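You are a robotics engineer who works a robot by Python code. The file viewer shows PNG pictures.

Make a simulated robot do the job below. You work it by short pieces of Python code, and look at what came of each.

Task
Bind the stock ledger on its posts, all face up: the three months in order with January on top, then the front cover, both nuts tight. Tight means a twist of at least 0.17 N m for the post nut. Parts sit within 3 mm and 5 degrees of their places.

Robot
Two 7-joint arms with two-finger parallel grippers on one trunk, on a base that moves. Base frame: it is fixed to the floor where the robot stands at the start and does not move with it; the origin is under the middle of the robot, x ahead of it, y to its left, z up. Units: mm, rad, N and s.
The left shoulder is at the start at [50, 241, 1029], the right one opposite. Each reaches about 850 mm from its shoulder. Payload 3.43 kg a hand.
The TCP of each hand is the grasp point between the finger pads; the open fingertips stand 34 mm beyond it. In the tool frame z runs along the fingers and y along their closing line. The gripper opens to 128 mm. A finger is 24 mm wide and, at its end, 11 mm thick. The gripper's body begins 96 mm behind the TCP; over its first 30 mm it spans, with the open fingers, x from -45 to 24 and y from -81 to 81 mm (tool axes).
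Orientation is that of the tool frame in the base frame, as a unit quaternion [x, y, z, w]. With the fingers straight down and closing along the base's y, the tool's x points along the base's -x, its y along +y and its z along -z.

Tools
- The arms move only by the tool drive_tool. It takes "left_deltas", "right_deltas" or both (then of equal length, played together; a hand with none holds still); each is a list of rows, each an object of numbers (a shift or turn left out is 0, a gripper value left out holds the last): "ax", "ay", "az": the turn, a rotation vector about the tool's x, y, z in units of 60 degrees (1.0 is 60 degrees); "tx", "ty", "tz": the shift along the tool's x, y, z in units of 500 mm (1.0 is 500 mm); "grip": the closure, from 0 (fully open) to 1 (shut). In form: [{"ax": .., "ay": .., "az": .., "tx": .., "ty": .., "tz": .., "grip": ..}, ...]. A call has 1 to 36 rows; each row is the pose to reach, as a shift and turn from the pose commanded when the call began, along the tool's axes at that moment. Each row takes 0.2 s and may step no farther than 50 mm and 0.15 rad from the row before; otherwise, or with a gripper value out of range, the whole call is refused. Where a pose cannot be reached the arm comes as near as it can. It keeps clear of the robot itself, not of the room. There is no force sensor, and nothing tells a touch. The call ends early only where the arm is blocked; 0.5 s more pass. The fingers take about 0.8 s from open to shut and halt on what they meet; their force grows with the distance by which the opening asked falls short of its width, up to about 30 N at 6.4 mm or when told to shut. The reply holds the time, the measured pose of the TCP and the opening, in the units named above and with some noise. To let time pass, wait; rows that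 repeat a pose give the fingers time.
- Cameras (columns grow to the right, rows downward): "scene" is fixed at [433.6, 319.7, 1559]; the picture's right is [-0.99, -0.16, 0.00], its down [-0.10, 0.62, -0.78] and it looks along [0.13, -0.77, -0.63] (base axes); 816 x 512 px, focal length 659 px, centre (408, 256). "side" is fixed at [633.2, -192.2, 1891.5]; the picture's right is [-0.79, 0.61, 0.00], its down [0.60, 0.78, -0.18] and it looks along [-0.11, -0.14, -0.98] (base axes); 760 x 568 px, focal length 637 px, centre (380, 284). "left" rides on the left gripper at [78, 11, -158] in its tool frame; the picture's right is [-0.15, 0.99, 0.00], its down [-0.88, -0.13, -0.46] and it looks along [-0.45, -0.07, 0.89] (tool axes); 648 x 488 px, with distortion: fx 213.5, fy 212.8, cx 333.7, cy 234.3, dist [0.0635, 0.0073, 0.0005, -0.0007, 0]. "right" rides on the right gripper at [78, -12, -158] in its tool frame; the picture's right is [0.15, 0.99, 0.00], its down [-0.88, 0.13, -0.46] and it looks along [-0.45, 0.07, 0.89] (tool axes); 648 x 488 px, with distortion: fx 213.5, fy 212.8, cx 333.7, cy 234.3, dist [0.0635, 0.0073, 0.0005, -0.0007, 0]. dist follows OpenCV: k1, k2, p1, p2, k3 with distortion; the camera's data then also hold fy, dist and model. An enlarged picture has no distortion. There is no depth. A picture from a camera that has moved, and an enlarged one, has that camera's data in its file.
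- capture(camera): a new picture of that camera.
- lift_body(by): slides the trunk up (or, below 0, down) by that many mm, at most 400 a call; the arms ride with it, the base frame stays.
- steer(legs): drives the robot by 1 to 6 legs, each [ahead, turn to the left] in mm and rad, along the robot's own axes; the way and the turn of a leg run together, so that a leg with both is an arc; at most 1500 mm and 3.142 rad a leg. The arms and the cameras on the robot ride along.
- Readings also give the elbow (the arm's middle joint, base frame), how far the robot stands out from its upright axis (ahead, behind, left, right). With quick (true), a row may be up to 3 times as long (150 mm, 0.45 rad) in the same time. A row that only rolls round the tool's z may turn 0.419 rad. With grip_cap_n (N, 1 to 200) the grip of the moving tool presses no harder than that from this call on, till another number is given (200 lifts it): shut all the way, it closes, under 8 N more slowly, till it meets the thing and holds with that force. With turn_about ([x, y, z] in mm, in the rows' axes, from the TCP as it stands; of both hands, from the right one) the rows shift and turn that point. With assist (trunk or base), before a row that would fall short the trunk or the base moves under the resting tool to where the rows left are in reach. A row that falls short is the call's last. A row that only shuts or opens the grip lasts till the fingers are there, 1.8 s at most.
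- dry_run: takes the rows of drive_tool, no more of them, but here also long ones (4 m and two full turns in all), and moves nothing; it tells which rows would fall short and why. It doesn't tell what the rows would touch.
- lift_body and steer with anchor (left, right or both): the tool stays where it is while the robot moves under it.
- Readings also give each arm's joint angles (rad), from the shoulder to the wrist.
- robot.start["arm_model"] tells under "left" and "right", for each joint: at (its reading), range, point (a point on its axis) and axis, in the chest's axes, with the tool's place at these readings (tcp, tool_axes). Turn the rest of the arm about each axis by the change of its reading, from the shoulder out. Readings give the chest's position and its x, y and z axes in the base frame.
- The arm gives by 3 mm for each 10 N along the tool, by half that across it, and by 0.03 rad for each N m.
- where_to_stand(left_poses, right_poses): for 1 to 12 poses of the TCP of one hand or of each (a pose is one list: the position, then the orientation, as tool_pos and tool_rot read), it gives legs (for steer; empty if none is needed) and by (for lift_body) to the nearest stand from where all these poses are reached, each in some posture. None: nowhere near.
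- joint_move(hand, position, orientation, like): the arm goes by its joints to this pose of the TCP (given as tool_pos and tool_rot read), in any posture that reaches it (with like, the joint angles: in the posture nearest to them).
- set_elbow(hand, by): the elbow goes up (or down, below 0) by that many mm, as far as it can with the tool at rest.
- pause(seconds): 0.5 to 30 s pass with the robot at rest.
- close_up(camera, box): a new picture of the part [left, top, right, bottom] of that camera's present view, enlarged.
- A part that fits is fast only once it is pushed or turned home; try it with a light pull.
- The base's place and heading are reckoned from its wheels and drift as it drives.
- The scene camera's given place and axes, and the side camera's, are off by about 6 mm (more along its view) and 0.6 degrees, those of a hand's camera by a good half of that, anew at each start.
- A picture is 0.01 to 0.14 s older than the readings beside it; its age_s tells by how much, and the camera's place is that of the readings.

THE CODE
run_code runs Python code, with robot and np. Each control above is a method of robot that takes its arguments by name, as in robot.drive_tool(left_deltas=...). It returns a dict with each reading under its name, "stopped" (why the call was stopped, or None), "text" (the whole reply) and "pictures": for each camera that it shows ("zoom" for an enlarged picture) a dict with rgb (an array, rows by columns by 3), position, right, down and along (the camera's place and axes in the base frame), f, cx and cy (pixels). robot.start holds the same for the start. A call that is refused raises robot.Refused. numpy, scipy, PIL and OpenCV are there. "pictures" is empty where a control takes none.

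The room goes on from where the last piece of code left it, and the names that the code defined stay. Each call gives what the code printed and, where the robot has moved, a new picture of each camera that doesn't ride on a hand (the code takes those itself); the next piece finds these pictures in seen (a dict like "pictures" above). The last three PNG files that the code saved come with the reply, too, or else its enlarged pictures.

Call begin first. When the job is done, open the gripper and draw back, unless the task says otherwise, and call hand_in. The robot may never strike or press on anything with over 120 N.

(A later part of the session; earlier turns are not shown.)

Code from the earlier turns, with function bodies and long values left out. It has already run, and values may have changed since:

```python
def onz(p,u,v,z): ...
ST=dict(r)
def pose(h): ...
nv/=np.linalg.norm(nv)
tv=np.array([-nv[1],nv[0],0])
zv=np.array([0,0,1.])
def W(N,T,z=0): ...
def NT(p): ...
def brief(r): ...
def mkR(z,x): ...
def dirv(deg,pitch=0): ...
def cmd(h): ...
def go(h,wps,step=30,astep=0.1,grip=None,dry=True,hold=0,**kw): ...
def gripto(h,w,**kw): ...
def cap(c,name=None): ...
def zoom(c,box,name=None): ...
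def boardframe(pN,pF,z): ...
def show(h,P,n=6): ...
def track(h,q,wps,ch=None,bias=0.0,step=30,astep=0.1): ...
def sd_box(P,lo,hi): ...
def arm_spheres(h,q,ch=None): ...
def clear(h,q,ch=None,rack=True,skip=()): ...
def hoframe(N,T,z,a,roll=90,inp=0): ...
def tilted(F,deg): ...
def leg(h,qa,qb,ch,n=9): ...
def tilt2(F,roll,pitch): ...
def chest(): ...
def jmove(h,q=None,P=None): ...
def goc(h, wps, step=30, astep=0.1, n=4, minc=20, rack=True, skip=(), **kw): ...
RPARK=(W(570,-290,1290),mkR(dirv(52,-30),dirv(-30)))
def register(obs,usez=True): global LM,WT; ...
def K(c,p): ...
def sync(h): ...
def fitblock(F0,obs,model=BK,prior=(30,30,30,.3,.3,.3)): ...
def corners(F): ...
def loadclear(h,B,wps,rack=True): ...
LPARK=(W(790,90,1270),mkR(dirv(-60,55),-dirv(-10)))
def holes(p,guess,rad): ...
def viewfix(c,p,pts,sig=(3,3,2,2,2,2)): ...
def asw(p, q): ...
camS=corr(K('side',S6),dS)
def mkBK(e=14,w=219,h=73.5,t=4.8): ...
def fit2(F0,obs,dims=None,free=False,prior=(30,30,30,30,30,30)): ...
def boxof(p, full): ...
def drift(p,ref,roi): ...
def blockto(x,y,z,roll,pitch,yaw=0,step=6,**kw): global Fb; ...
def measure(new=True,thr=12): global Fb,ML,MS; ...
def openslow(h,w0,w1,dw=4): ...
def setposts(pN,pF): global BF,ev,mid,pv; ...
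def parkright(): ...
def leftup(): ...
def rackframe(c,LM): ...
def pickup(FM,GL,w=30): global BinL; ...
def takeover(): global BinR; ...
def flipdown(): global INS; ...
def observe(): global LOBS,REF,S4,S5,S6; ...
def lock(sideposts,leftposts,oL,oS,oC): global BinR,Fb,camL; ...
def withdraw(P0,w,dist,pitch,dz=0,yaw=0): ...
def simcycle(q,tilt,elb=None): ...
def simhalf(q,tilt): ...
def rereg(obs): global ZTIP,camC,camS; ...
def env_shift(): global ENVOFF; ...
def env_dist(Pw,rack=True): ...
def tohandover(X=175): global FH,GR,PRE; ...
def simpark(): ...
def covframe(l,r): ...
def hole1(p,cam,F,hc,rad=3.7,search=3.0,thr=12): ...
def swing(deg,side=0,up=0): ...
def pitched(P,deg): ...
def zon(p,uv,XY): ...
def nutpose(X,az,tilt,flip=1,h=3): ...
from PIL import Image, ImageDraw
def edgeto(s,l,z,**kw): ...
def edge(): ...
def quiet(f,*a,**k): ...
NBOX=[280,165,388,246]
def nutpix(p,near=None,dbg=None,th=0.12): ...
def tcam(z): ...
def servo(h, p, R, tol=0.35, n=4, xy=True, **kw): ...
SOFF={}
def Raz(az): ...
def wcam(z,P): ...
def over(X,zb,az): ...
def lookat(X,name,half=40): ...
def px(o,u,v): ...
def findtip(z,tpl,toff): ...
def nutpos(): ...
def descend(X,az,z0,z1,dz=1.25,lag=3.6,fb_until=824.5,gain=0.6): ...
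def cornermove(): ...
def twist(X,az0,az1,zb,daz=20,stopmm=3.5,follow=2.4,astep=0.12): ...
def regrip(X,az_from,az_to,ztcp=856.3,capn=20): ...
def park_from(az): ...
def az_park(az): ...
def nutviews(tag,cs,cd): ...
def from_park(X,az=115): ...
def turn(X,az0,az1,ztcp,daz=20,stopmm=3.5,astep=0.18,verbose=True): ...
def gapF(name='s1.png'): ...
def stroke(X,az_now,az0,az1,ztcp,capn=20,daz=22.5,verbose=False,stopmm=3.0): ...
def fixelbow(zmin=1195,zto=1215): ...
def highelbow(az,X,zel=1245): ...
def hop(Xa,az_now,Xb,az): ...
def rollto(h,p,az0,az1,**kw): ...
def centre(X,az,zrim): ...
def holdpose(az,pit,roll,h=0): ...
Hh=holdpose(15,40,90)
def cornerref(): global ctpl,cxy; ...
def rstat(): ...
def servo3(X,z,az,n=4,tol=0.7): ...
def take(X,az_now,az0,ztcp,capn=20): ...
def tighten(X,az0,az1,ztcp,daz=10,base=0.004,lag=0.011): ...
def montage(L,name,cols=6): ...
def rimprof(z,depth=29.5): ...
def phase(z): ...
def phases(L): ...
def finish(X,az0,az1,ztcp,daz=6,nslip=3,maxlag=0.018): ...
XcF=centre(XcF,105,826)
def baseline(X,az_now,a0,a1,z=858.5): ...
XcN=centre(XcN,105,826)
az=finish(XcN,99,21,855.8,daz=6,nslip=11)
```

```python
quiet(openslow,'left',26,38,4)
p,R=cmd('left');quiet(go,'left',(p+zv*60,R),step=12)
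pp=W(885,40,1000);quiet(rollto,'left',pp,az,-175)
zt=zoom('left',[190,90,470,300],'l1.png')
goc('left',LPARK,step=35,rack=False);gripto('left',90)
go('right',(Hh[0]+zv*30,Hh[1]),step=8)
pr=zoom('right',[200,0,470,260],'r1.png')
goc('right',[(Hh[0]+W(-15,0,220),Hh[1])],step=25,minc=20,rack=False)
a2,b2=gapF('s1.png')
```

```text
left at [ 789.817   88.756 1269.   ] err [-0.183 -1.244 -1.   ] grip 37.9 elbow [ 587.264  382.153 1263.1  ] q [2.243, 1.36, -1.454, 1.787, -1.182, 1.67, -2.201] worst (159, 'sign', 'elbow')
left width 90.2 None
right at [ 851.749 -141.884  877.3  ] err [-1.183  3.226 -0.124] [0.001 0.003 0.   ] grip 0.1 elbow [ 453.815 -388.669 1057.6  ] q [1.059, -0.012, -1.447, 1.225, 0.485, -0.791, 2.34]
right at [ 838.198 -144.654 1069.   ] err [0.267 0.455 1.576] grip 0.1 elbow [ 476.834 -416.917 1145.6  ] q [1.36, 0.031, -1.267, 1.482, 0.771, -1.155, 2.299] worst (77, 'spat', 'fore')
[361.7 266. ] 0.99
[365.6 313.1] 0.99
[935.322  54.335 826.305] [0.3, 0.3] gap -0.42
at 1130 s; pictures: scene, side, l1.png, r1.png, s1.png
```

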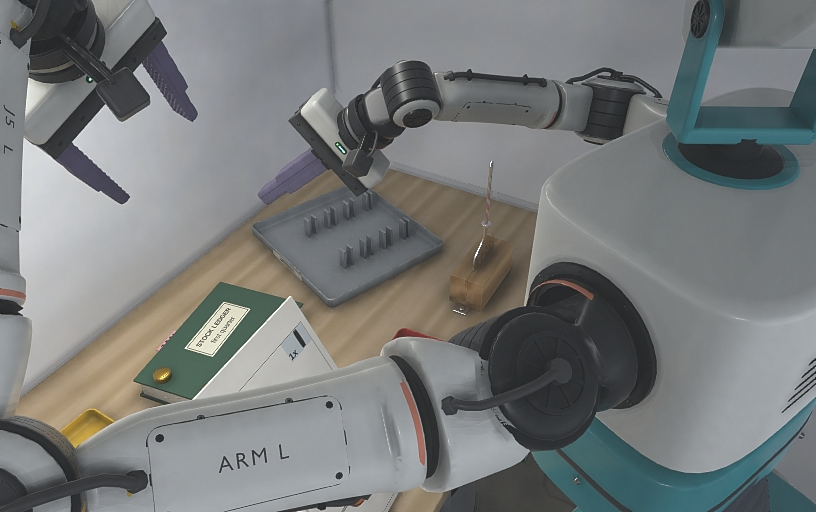

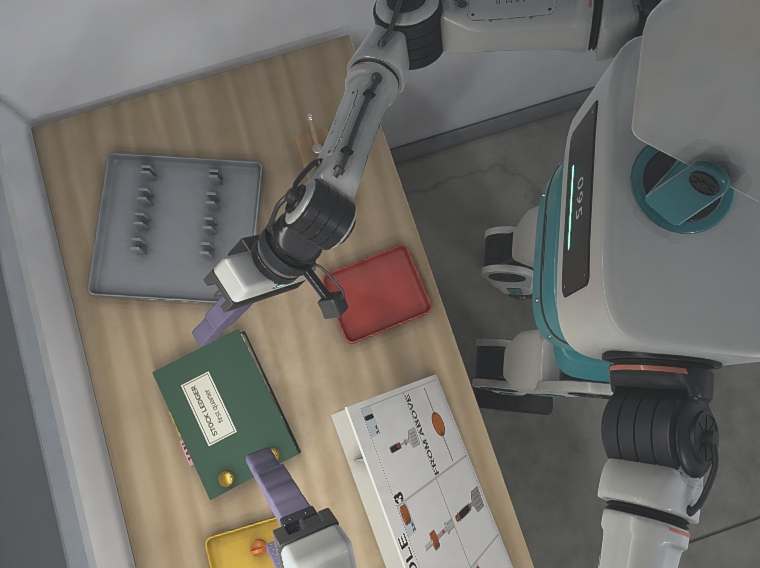

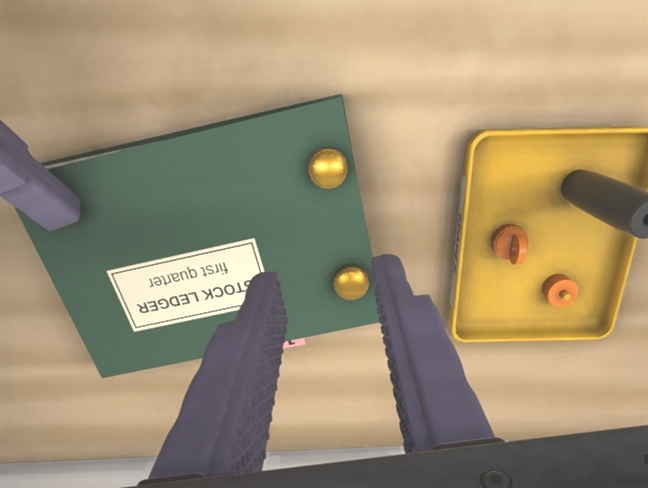

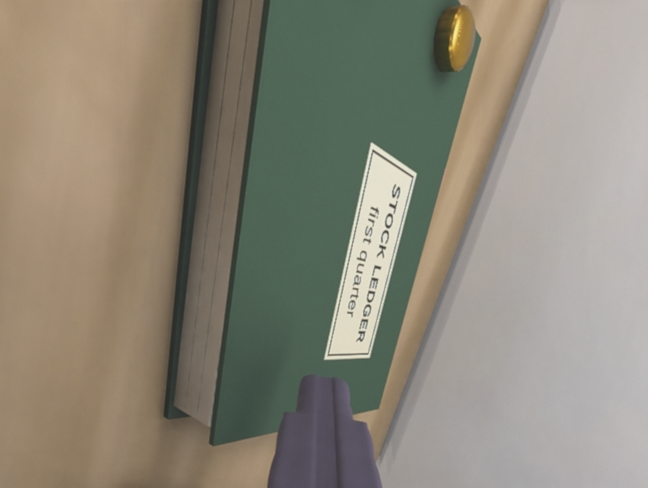

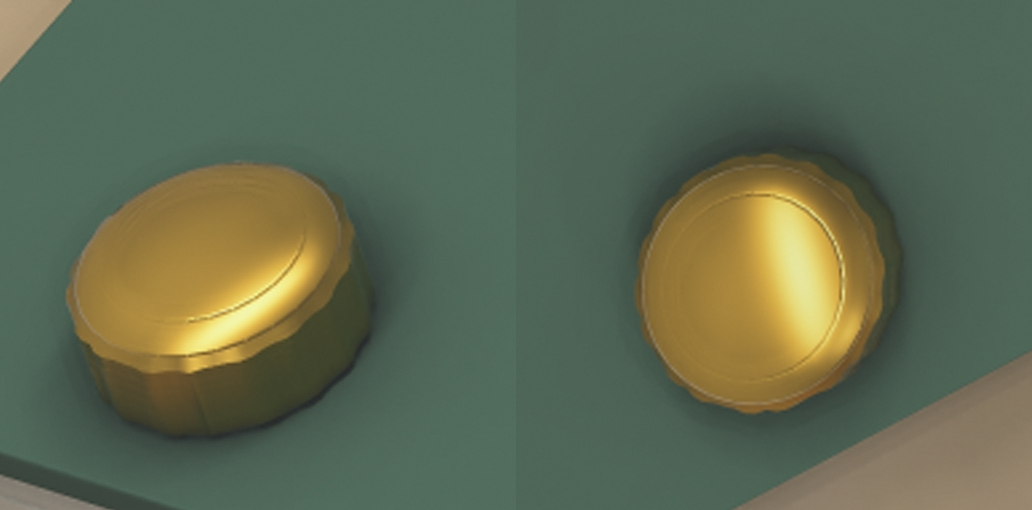

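```python
goc('right',[(W(780,-190,1200),mkR(dirv(40,-10),-zv))],step=30,astep=0.12,minc=15,rack=False)
goc('right',[(W(690,-250,1270),RPARK[1])],step=30,astep=0.12,minc=15,rack=False)
gripto('right',90)
gripto('left',40)
zA=zoom('side',[215,315,275,360],'s1.png');zB_=zoom('side',[255,425,315,470],'s2.png');zC_=zoom('side',[110,315,360,502],'s3.png')
```

```text
right at [ 780.517 -189.733 1201.   ] err [0.517 0.267 1.   ] grip 0.1 elbow [ 379.161 -537.946 1123.3  ] q [1.255, 0.532, -1.318, 1.81, -0.522, -0.093, 1.833] worst (43, 'wallR', 'elbow')
right at [ 689.007 -248.03  1269.   ] err [-0.993  1.97  -1.   ] grip 0.1 elbow [ 328.751 -445.347  966.8  ] q [0.588, 0.279, -0.4, 1.906, -1.072, 0.606, 0.606] worst (47, 'wallR', 'elbow')
right width 90.5 None
left width 40.0 None
at 1142 s; pictures: scene, side, s1.png, s2.png, s3.png
```

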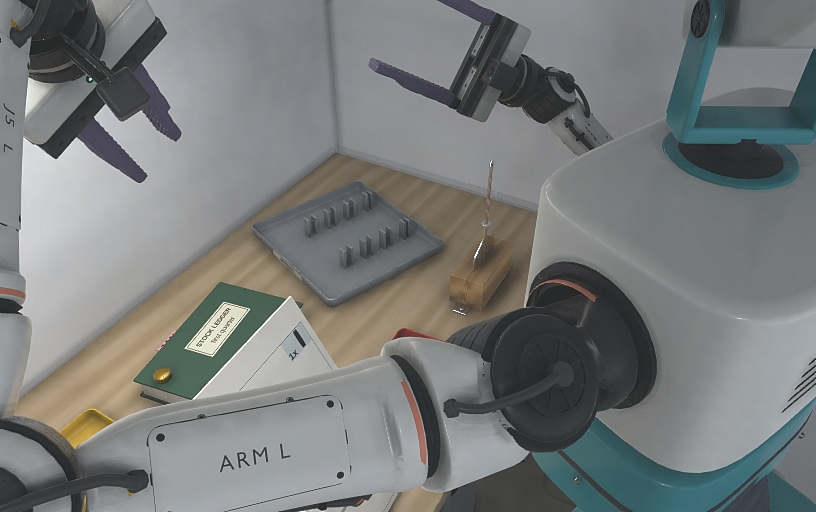

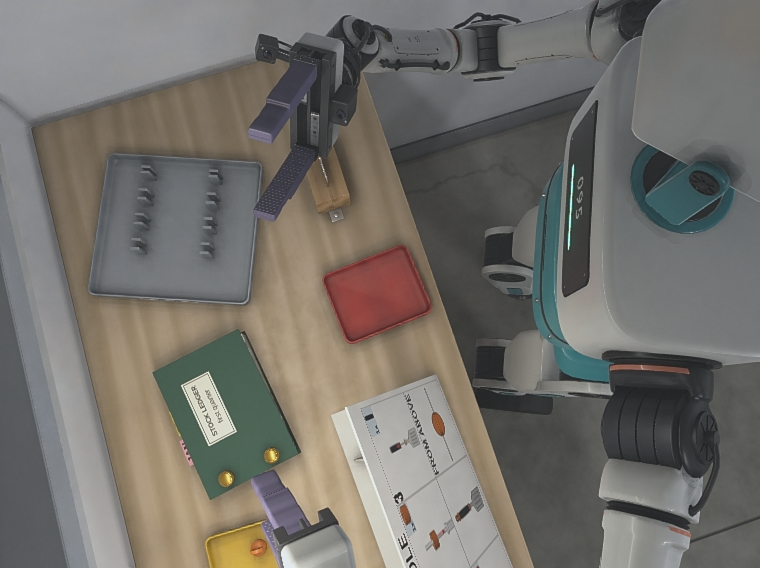

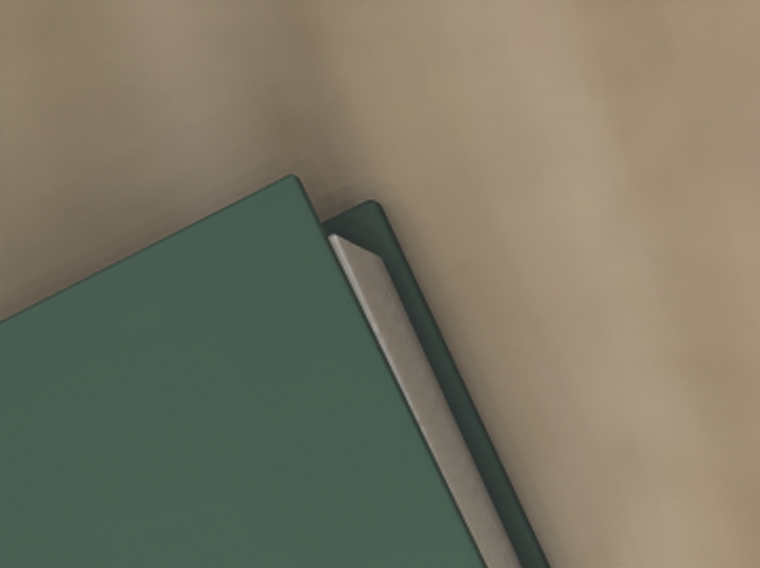

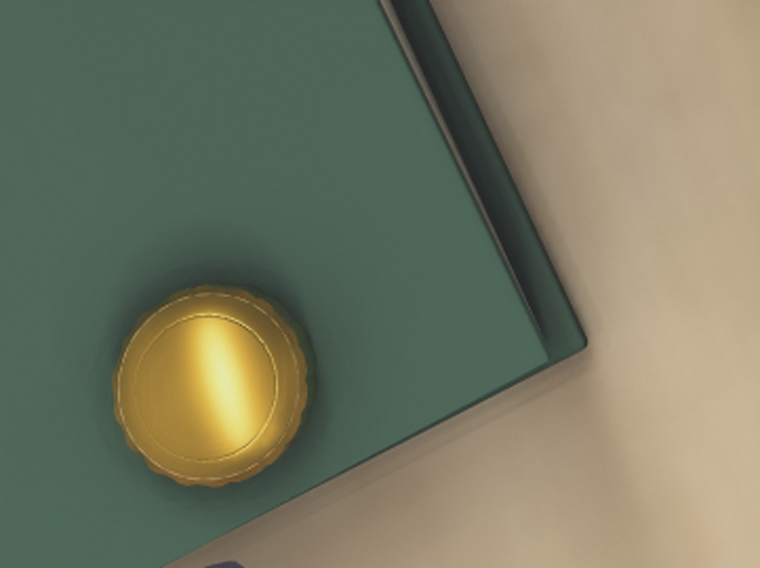

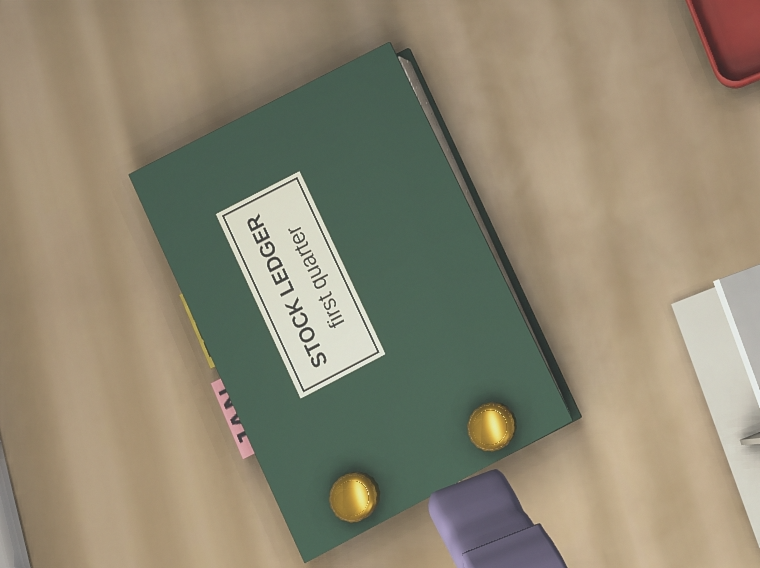

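```python
A_,B_=asw(zA,camS),asw(zB_,camS)
c1=onz(A_,296,173,816);b1=onz(A_,379,197,781.5);c2=onz(B_,549,360,816);b2_=onz(B_,589,346,781.5)
k1=onz(A_,336,233,813);k2=onz(A_,382,256,783)
print('free corner cover-board',NT(c1-b1)[:2].round(1),'spine corner',NT(c2-b2_)[:2].round(1))
ang=lambda v:np.degrees(np.arctan2(v@tv,v@nv))
print('turn of cover against board',round(ang(c1-c2)-ang(b1-b2_),2),'centre shift',NT((c1+c2-b1-b2_)/2)[:2].round(1))
print('top block-board',NT(k1-b1)[:2].round(1),'bottom block-board',NT(k2-b1)[:2].round(1))
gripto('left',100)
s0=robot.start['pictures']['side']['rgb'];s1=cap('side')['rgb'];Image.fromarray(np.hstack([s0,s1])).save('cmp.png')
```

```text
free corner cover-board [ 3.9 -0.6] spine corner [ 0.8 -1.1]
turn of cover against board 0.8 centre shift [ 2.4 -0.9]
top block-board [1.6 8.2] bottom block-board [1.6 8.2]
left width 99.6 None
at 1144 s; pictures: scene, side, cmp.png
```

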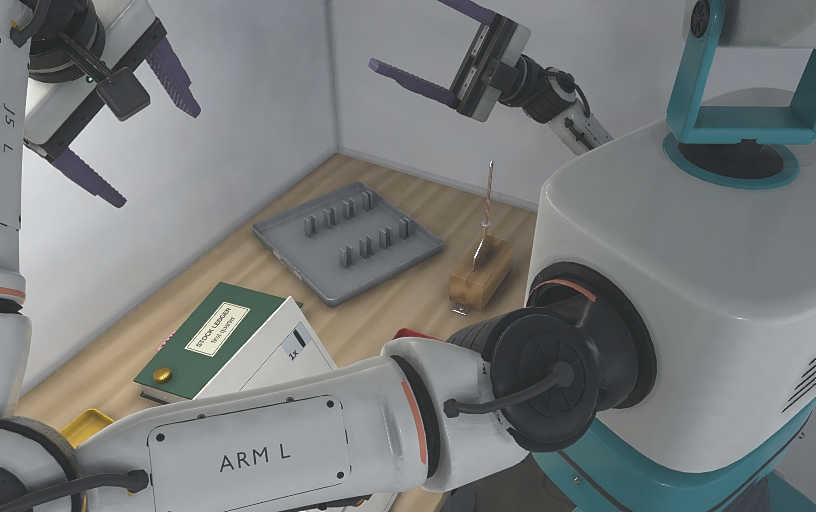

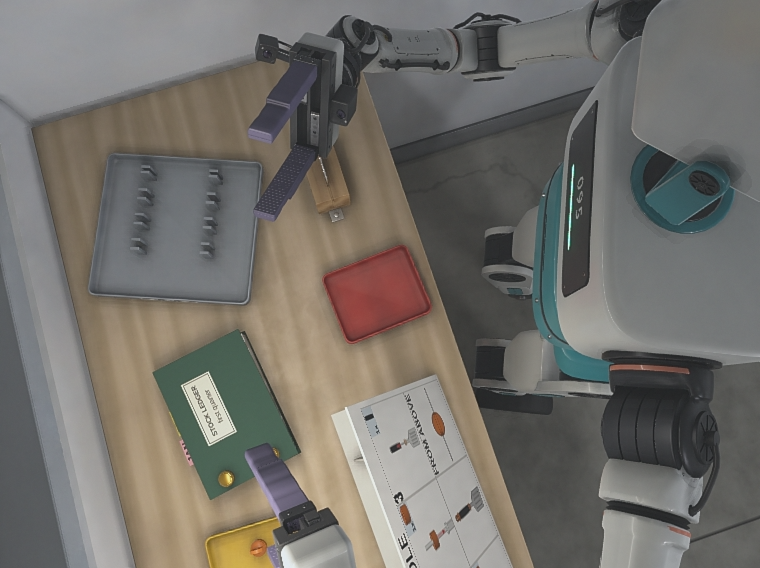

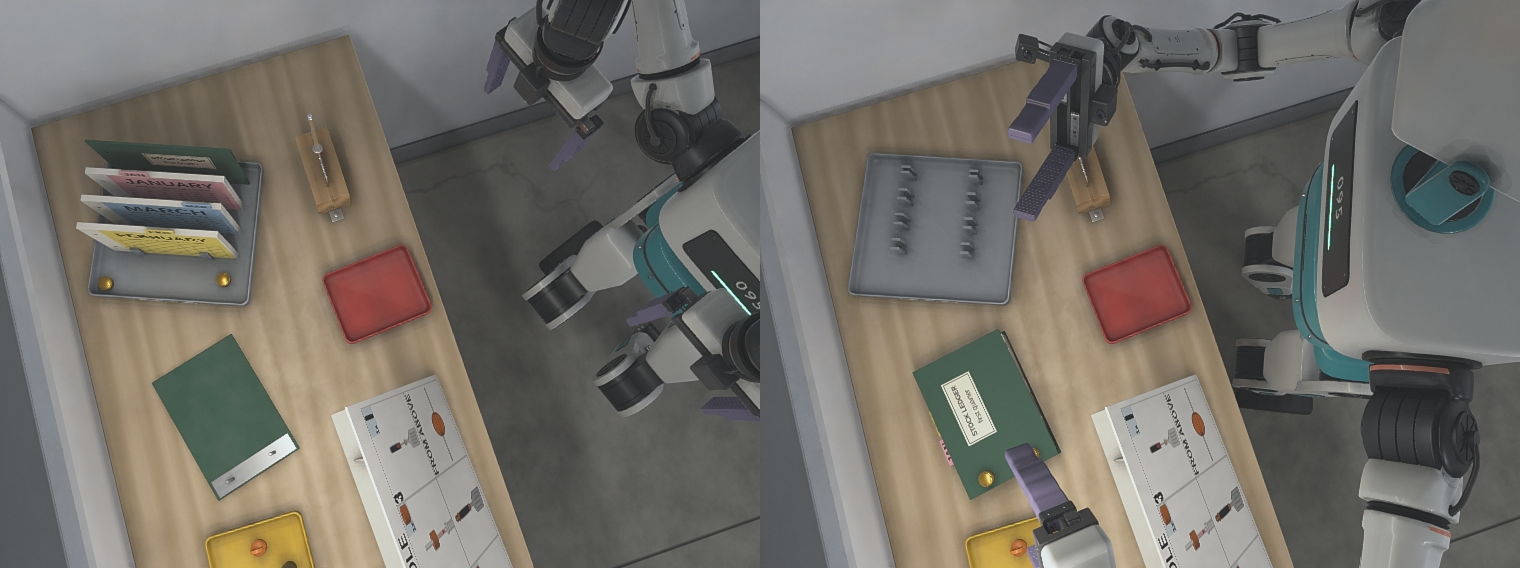

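```python
gripto('left',30)
zD_=zoom('side',[195,460,255,505],'s1.png');zE_=zoom('side',[135,350,195,395],'s2.png')
```

```text
left width 30.2 None
at 1145 s; pictures: scene, side, s1.png, s2.png
```

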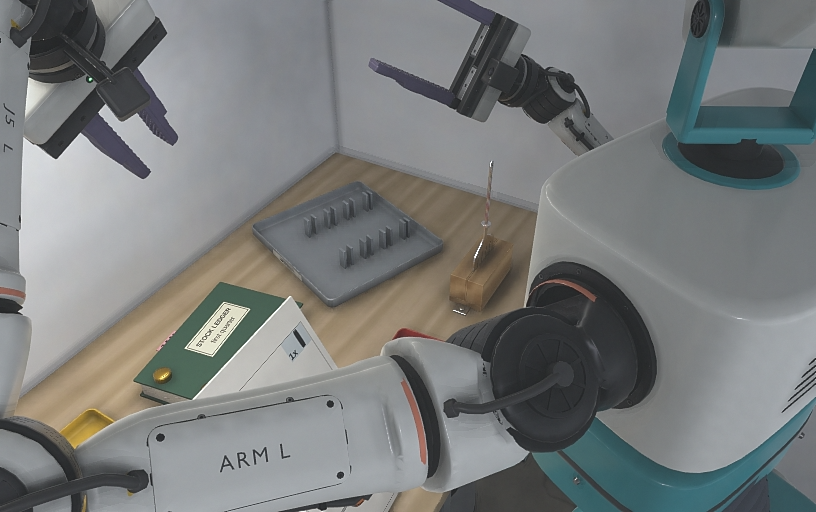

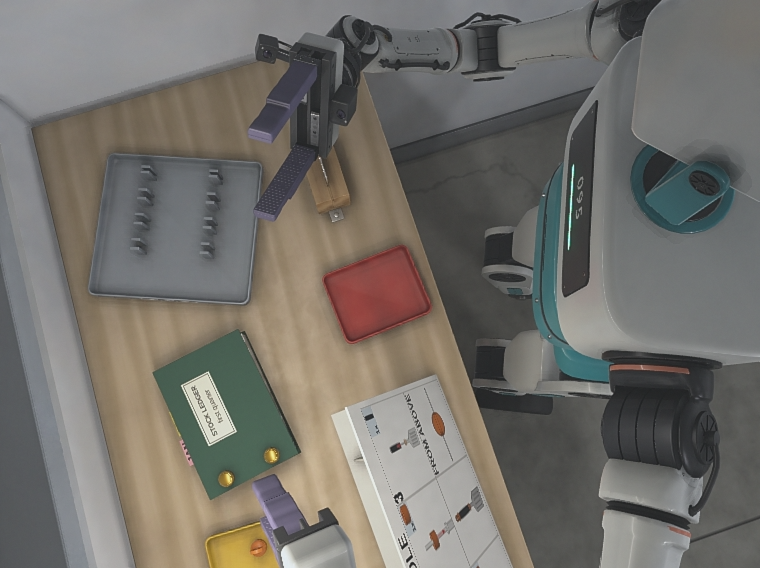

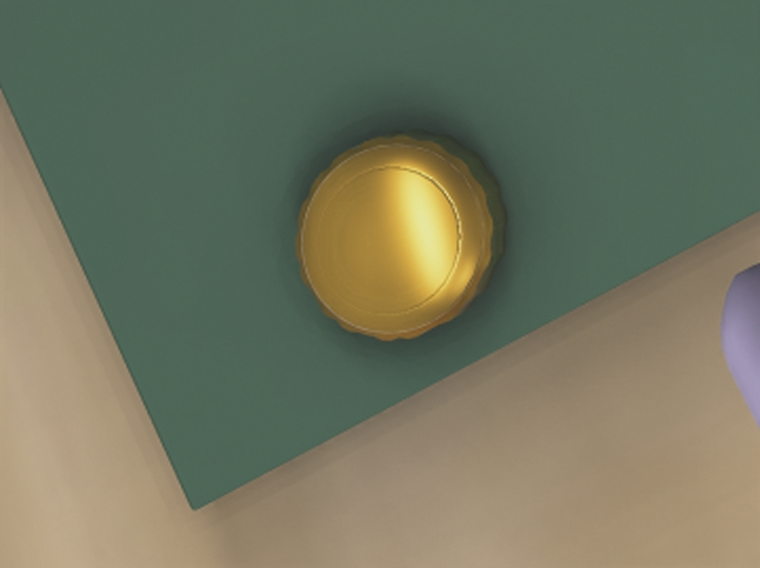

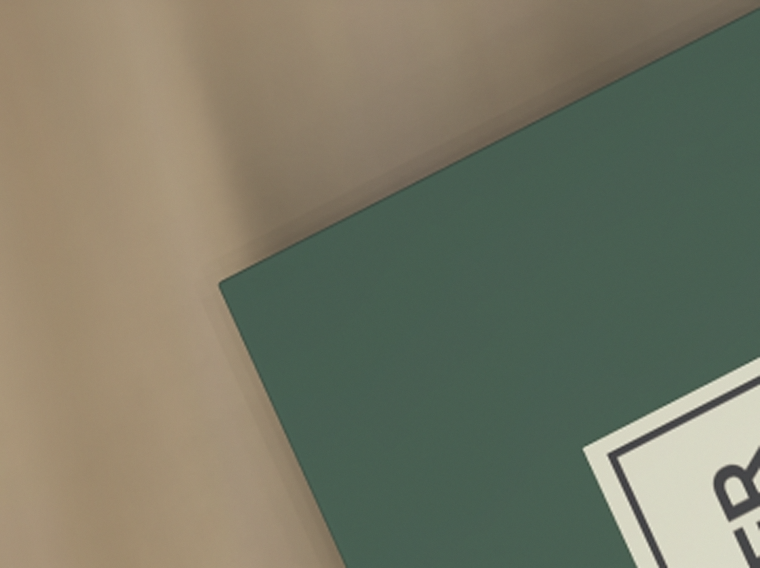

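```python
D_,E_=asw(zD_,camS),asw(zE_,camS)
c3=onz(D_,193,512,816);c4=onz(E_,217.5,283,816);nF=onz(D_,395,238,826);nN=onz(B_,211,387,826)
e_=(nF-nN)/np.linalg.norm(nF-nN);f_=np.cross(e_,zv);m_=(nF+nN)/2
loc=lambda X:np.array([(X-m_)@e_,(X-m_)@f_]).round(1)
print('span',np.linalg.norm(nF-nN).round(1),[loc(c) for c in(c2,c3,c4,c1)],'centre',loc((c1+c2+c3+c4)/4))
print('board corners',loc(b2_),loc(b1),'block',loc(k1))
gripto('left',110);gripto('right',110);brief(dict(stopped=None))
print(clear('left',ST['left_joint angles'],None,False),clear('right',ST['right_joint angles'],None,False))
```

```text
span 79.7 [array([-78.3, -16.4]), array([ 79., -19.]), array([ 82.5, 210.2]), array([-75.1, 212.5])] centre [ 2.  96.8]
board corners [-78.9 -17.6] [-78.9 211.3] block [-76.1 203.4]
left width 109.8 None
right width 109.4 None
stopped: None | clock 1146.6 | base [219.8, -138.3, -0.774] chest [222.4, -137.8, 1205.7]
left NT [ 789.745   89.261 1268.   ] grip 109.8 elbow [ 587.68   385.481 1261.5  ] q [2.285, 1.36, -1.503, 1.782, -1.171, 1.662, -2.206]
right NT [ 690.061 -248.613 1269.3  ] grip 109.4 elbow [ 327.801 -441.759  966.8  ] q [0.588, 0.279, -0.398, 1.904, -1.07, 0.609, 0.604]
(179, 'sign', 'elbow') (83, 'spat', 'fore')
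at 1147 s; pictures: scene, side
```

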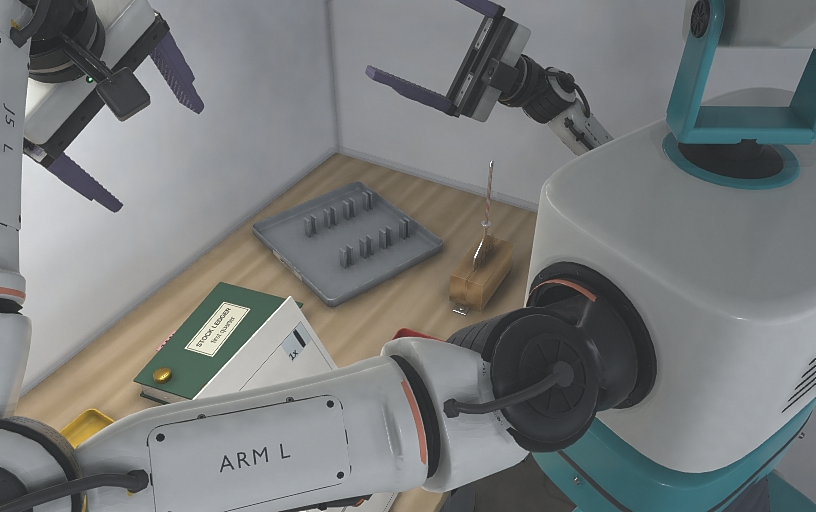

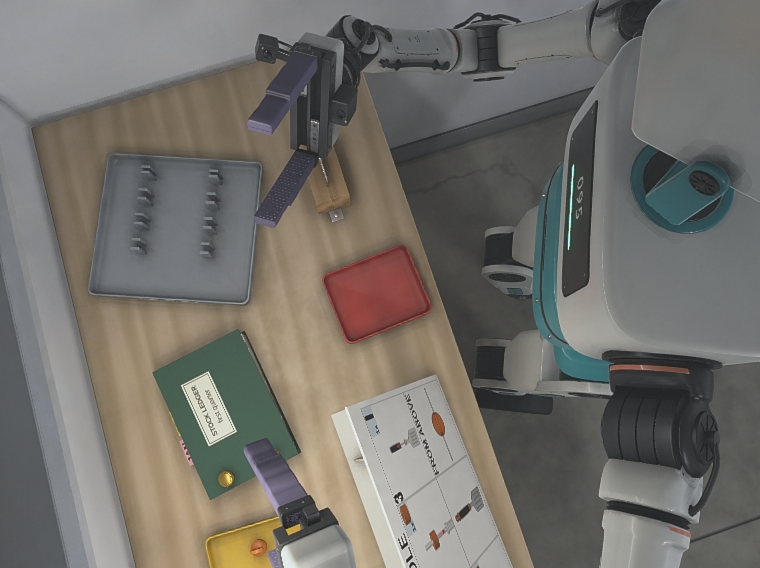

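Request:
hand_in()

```text
Handed in.
```

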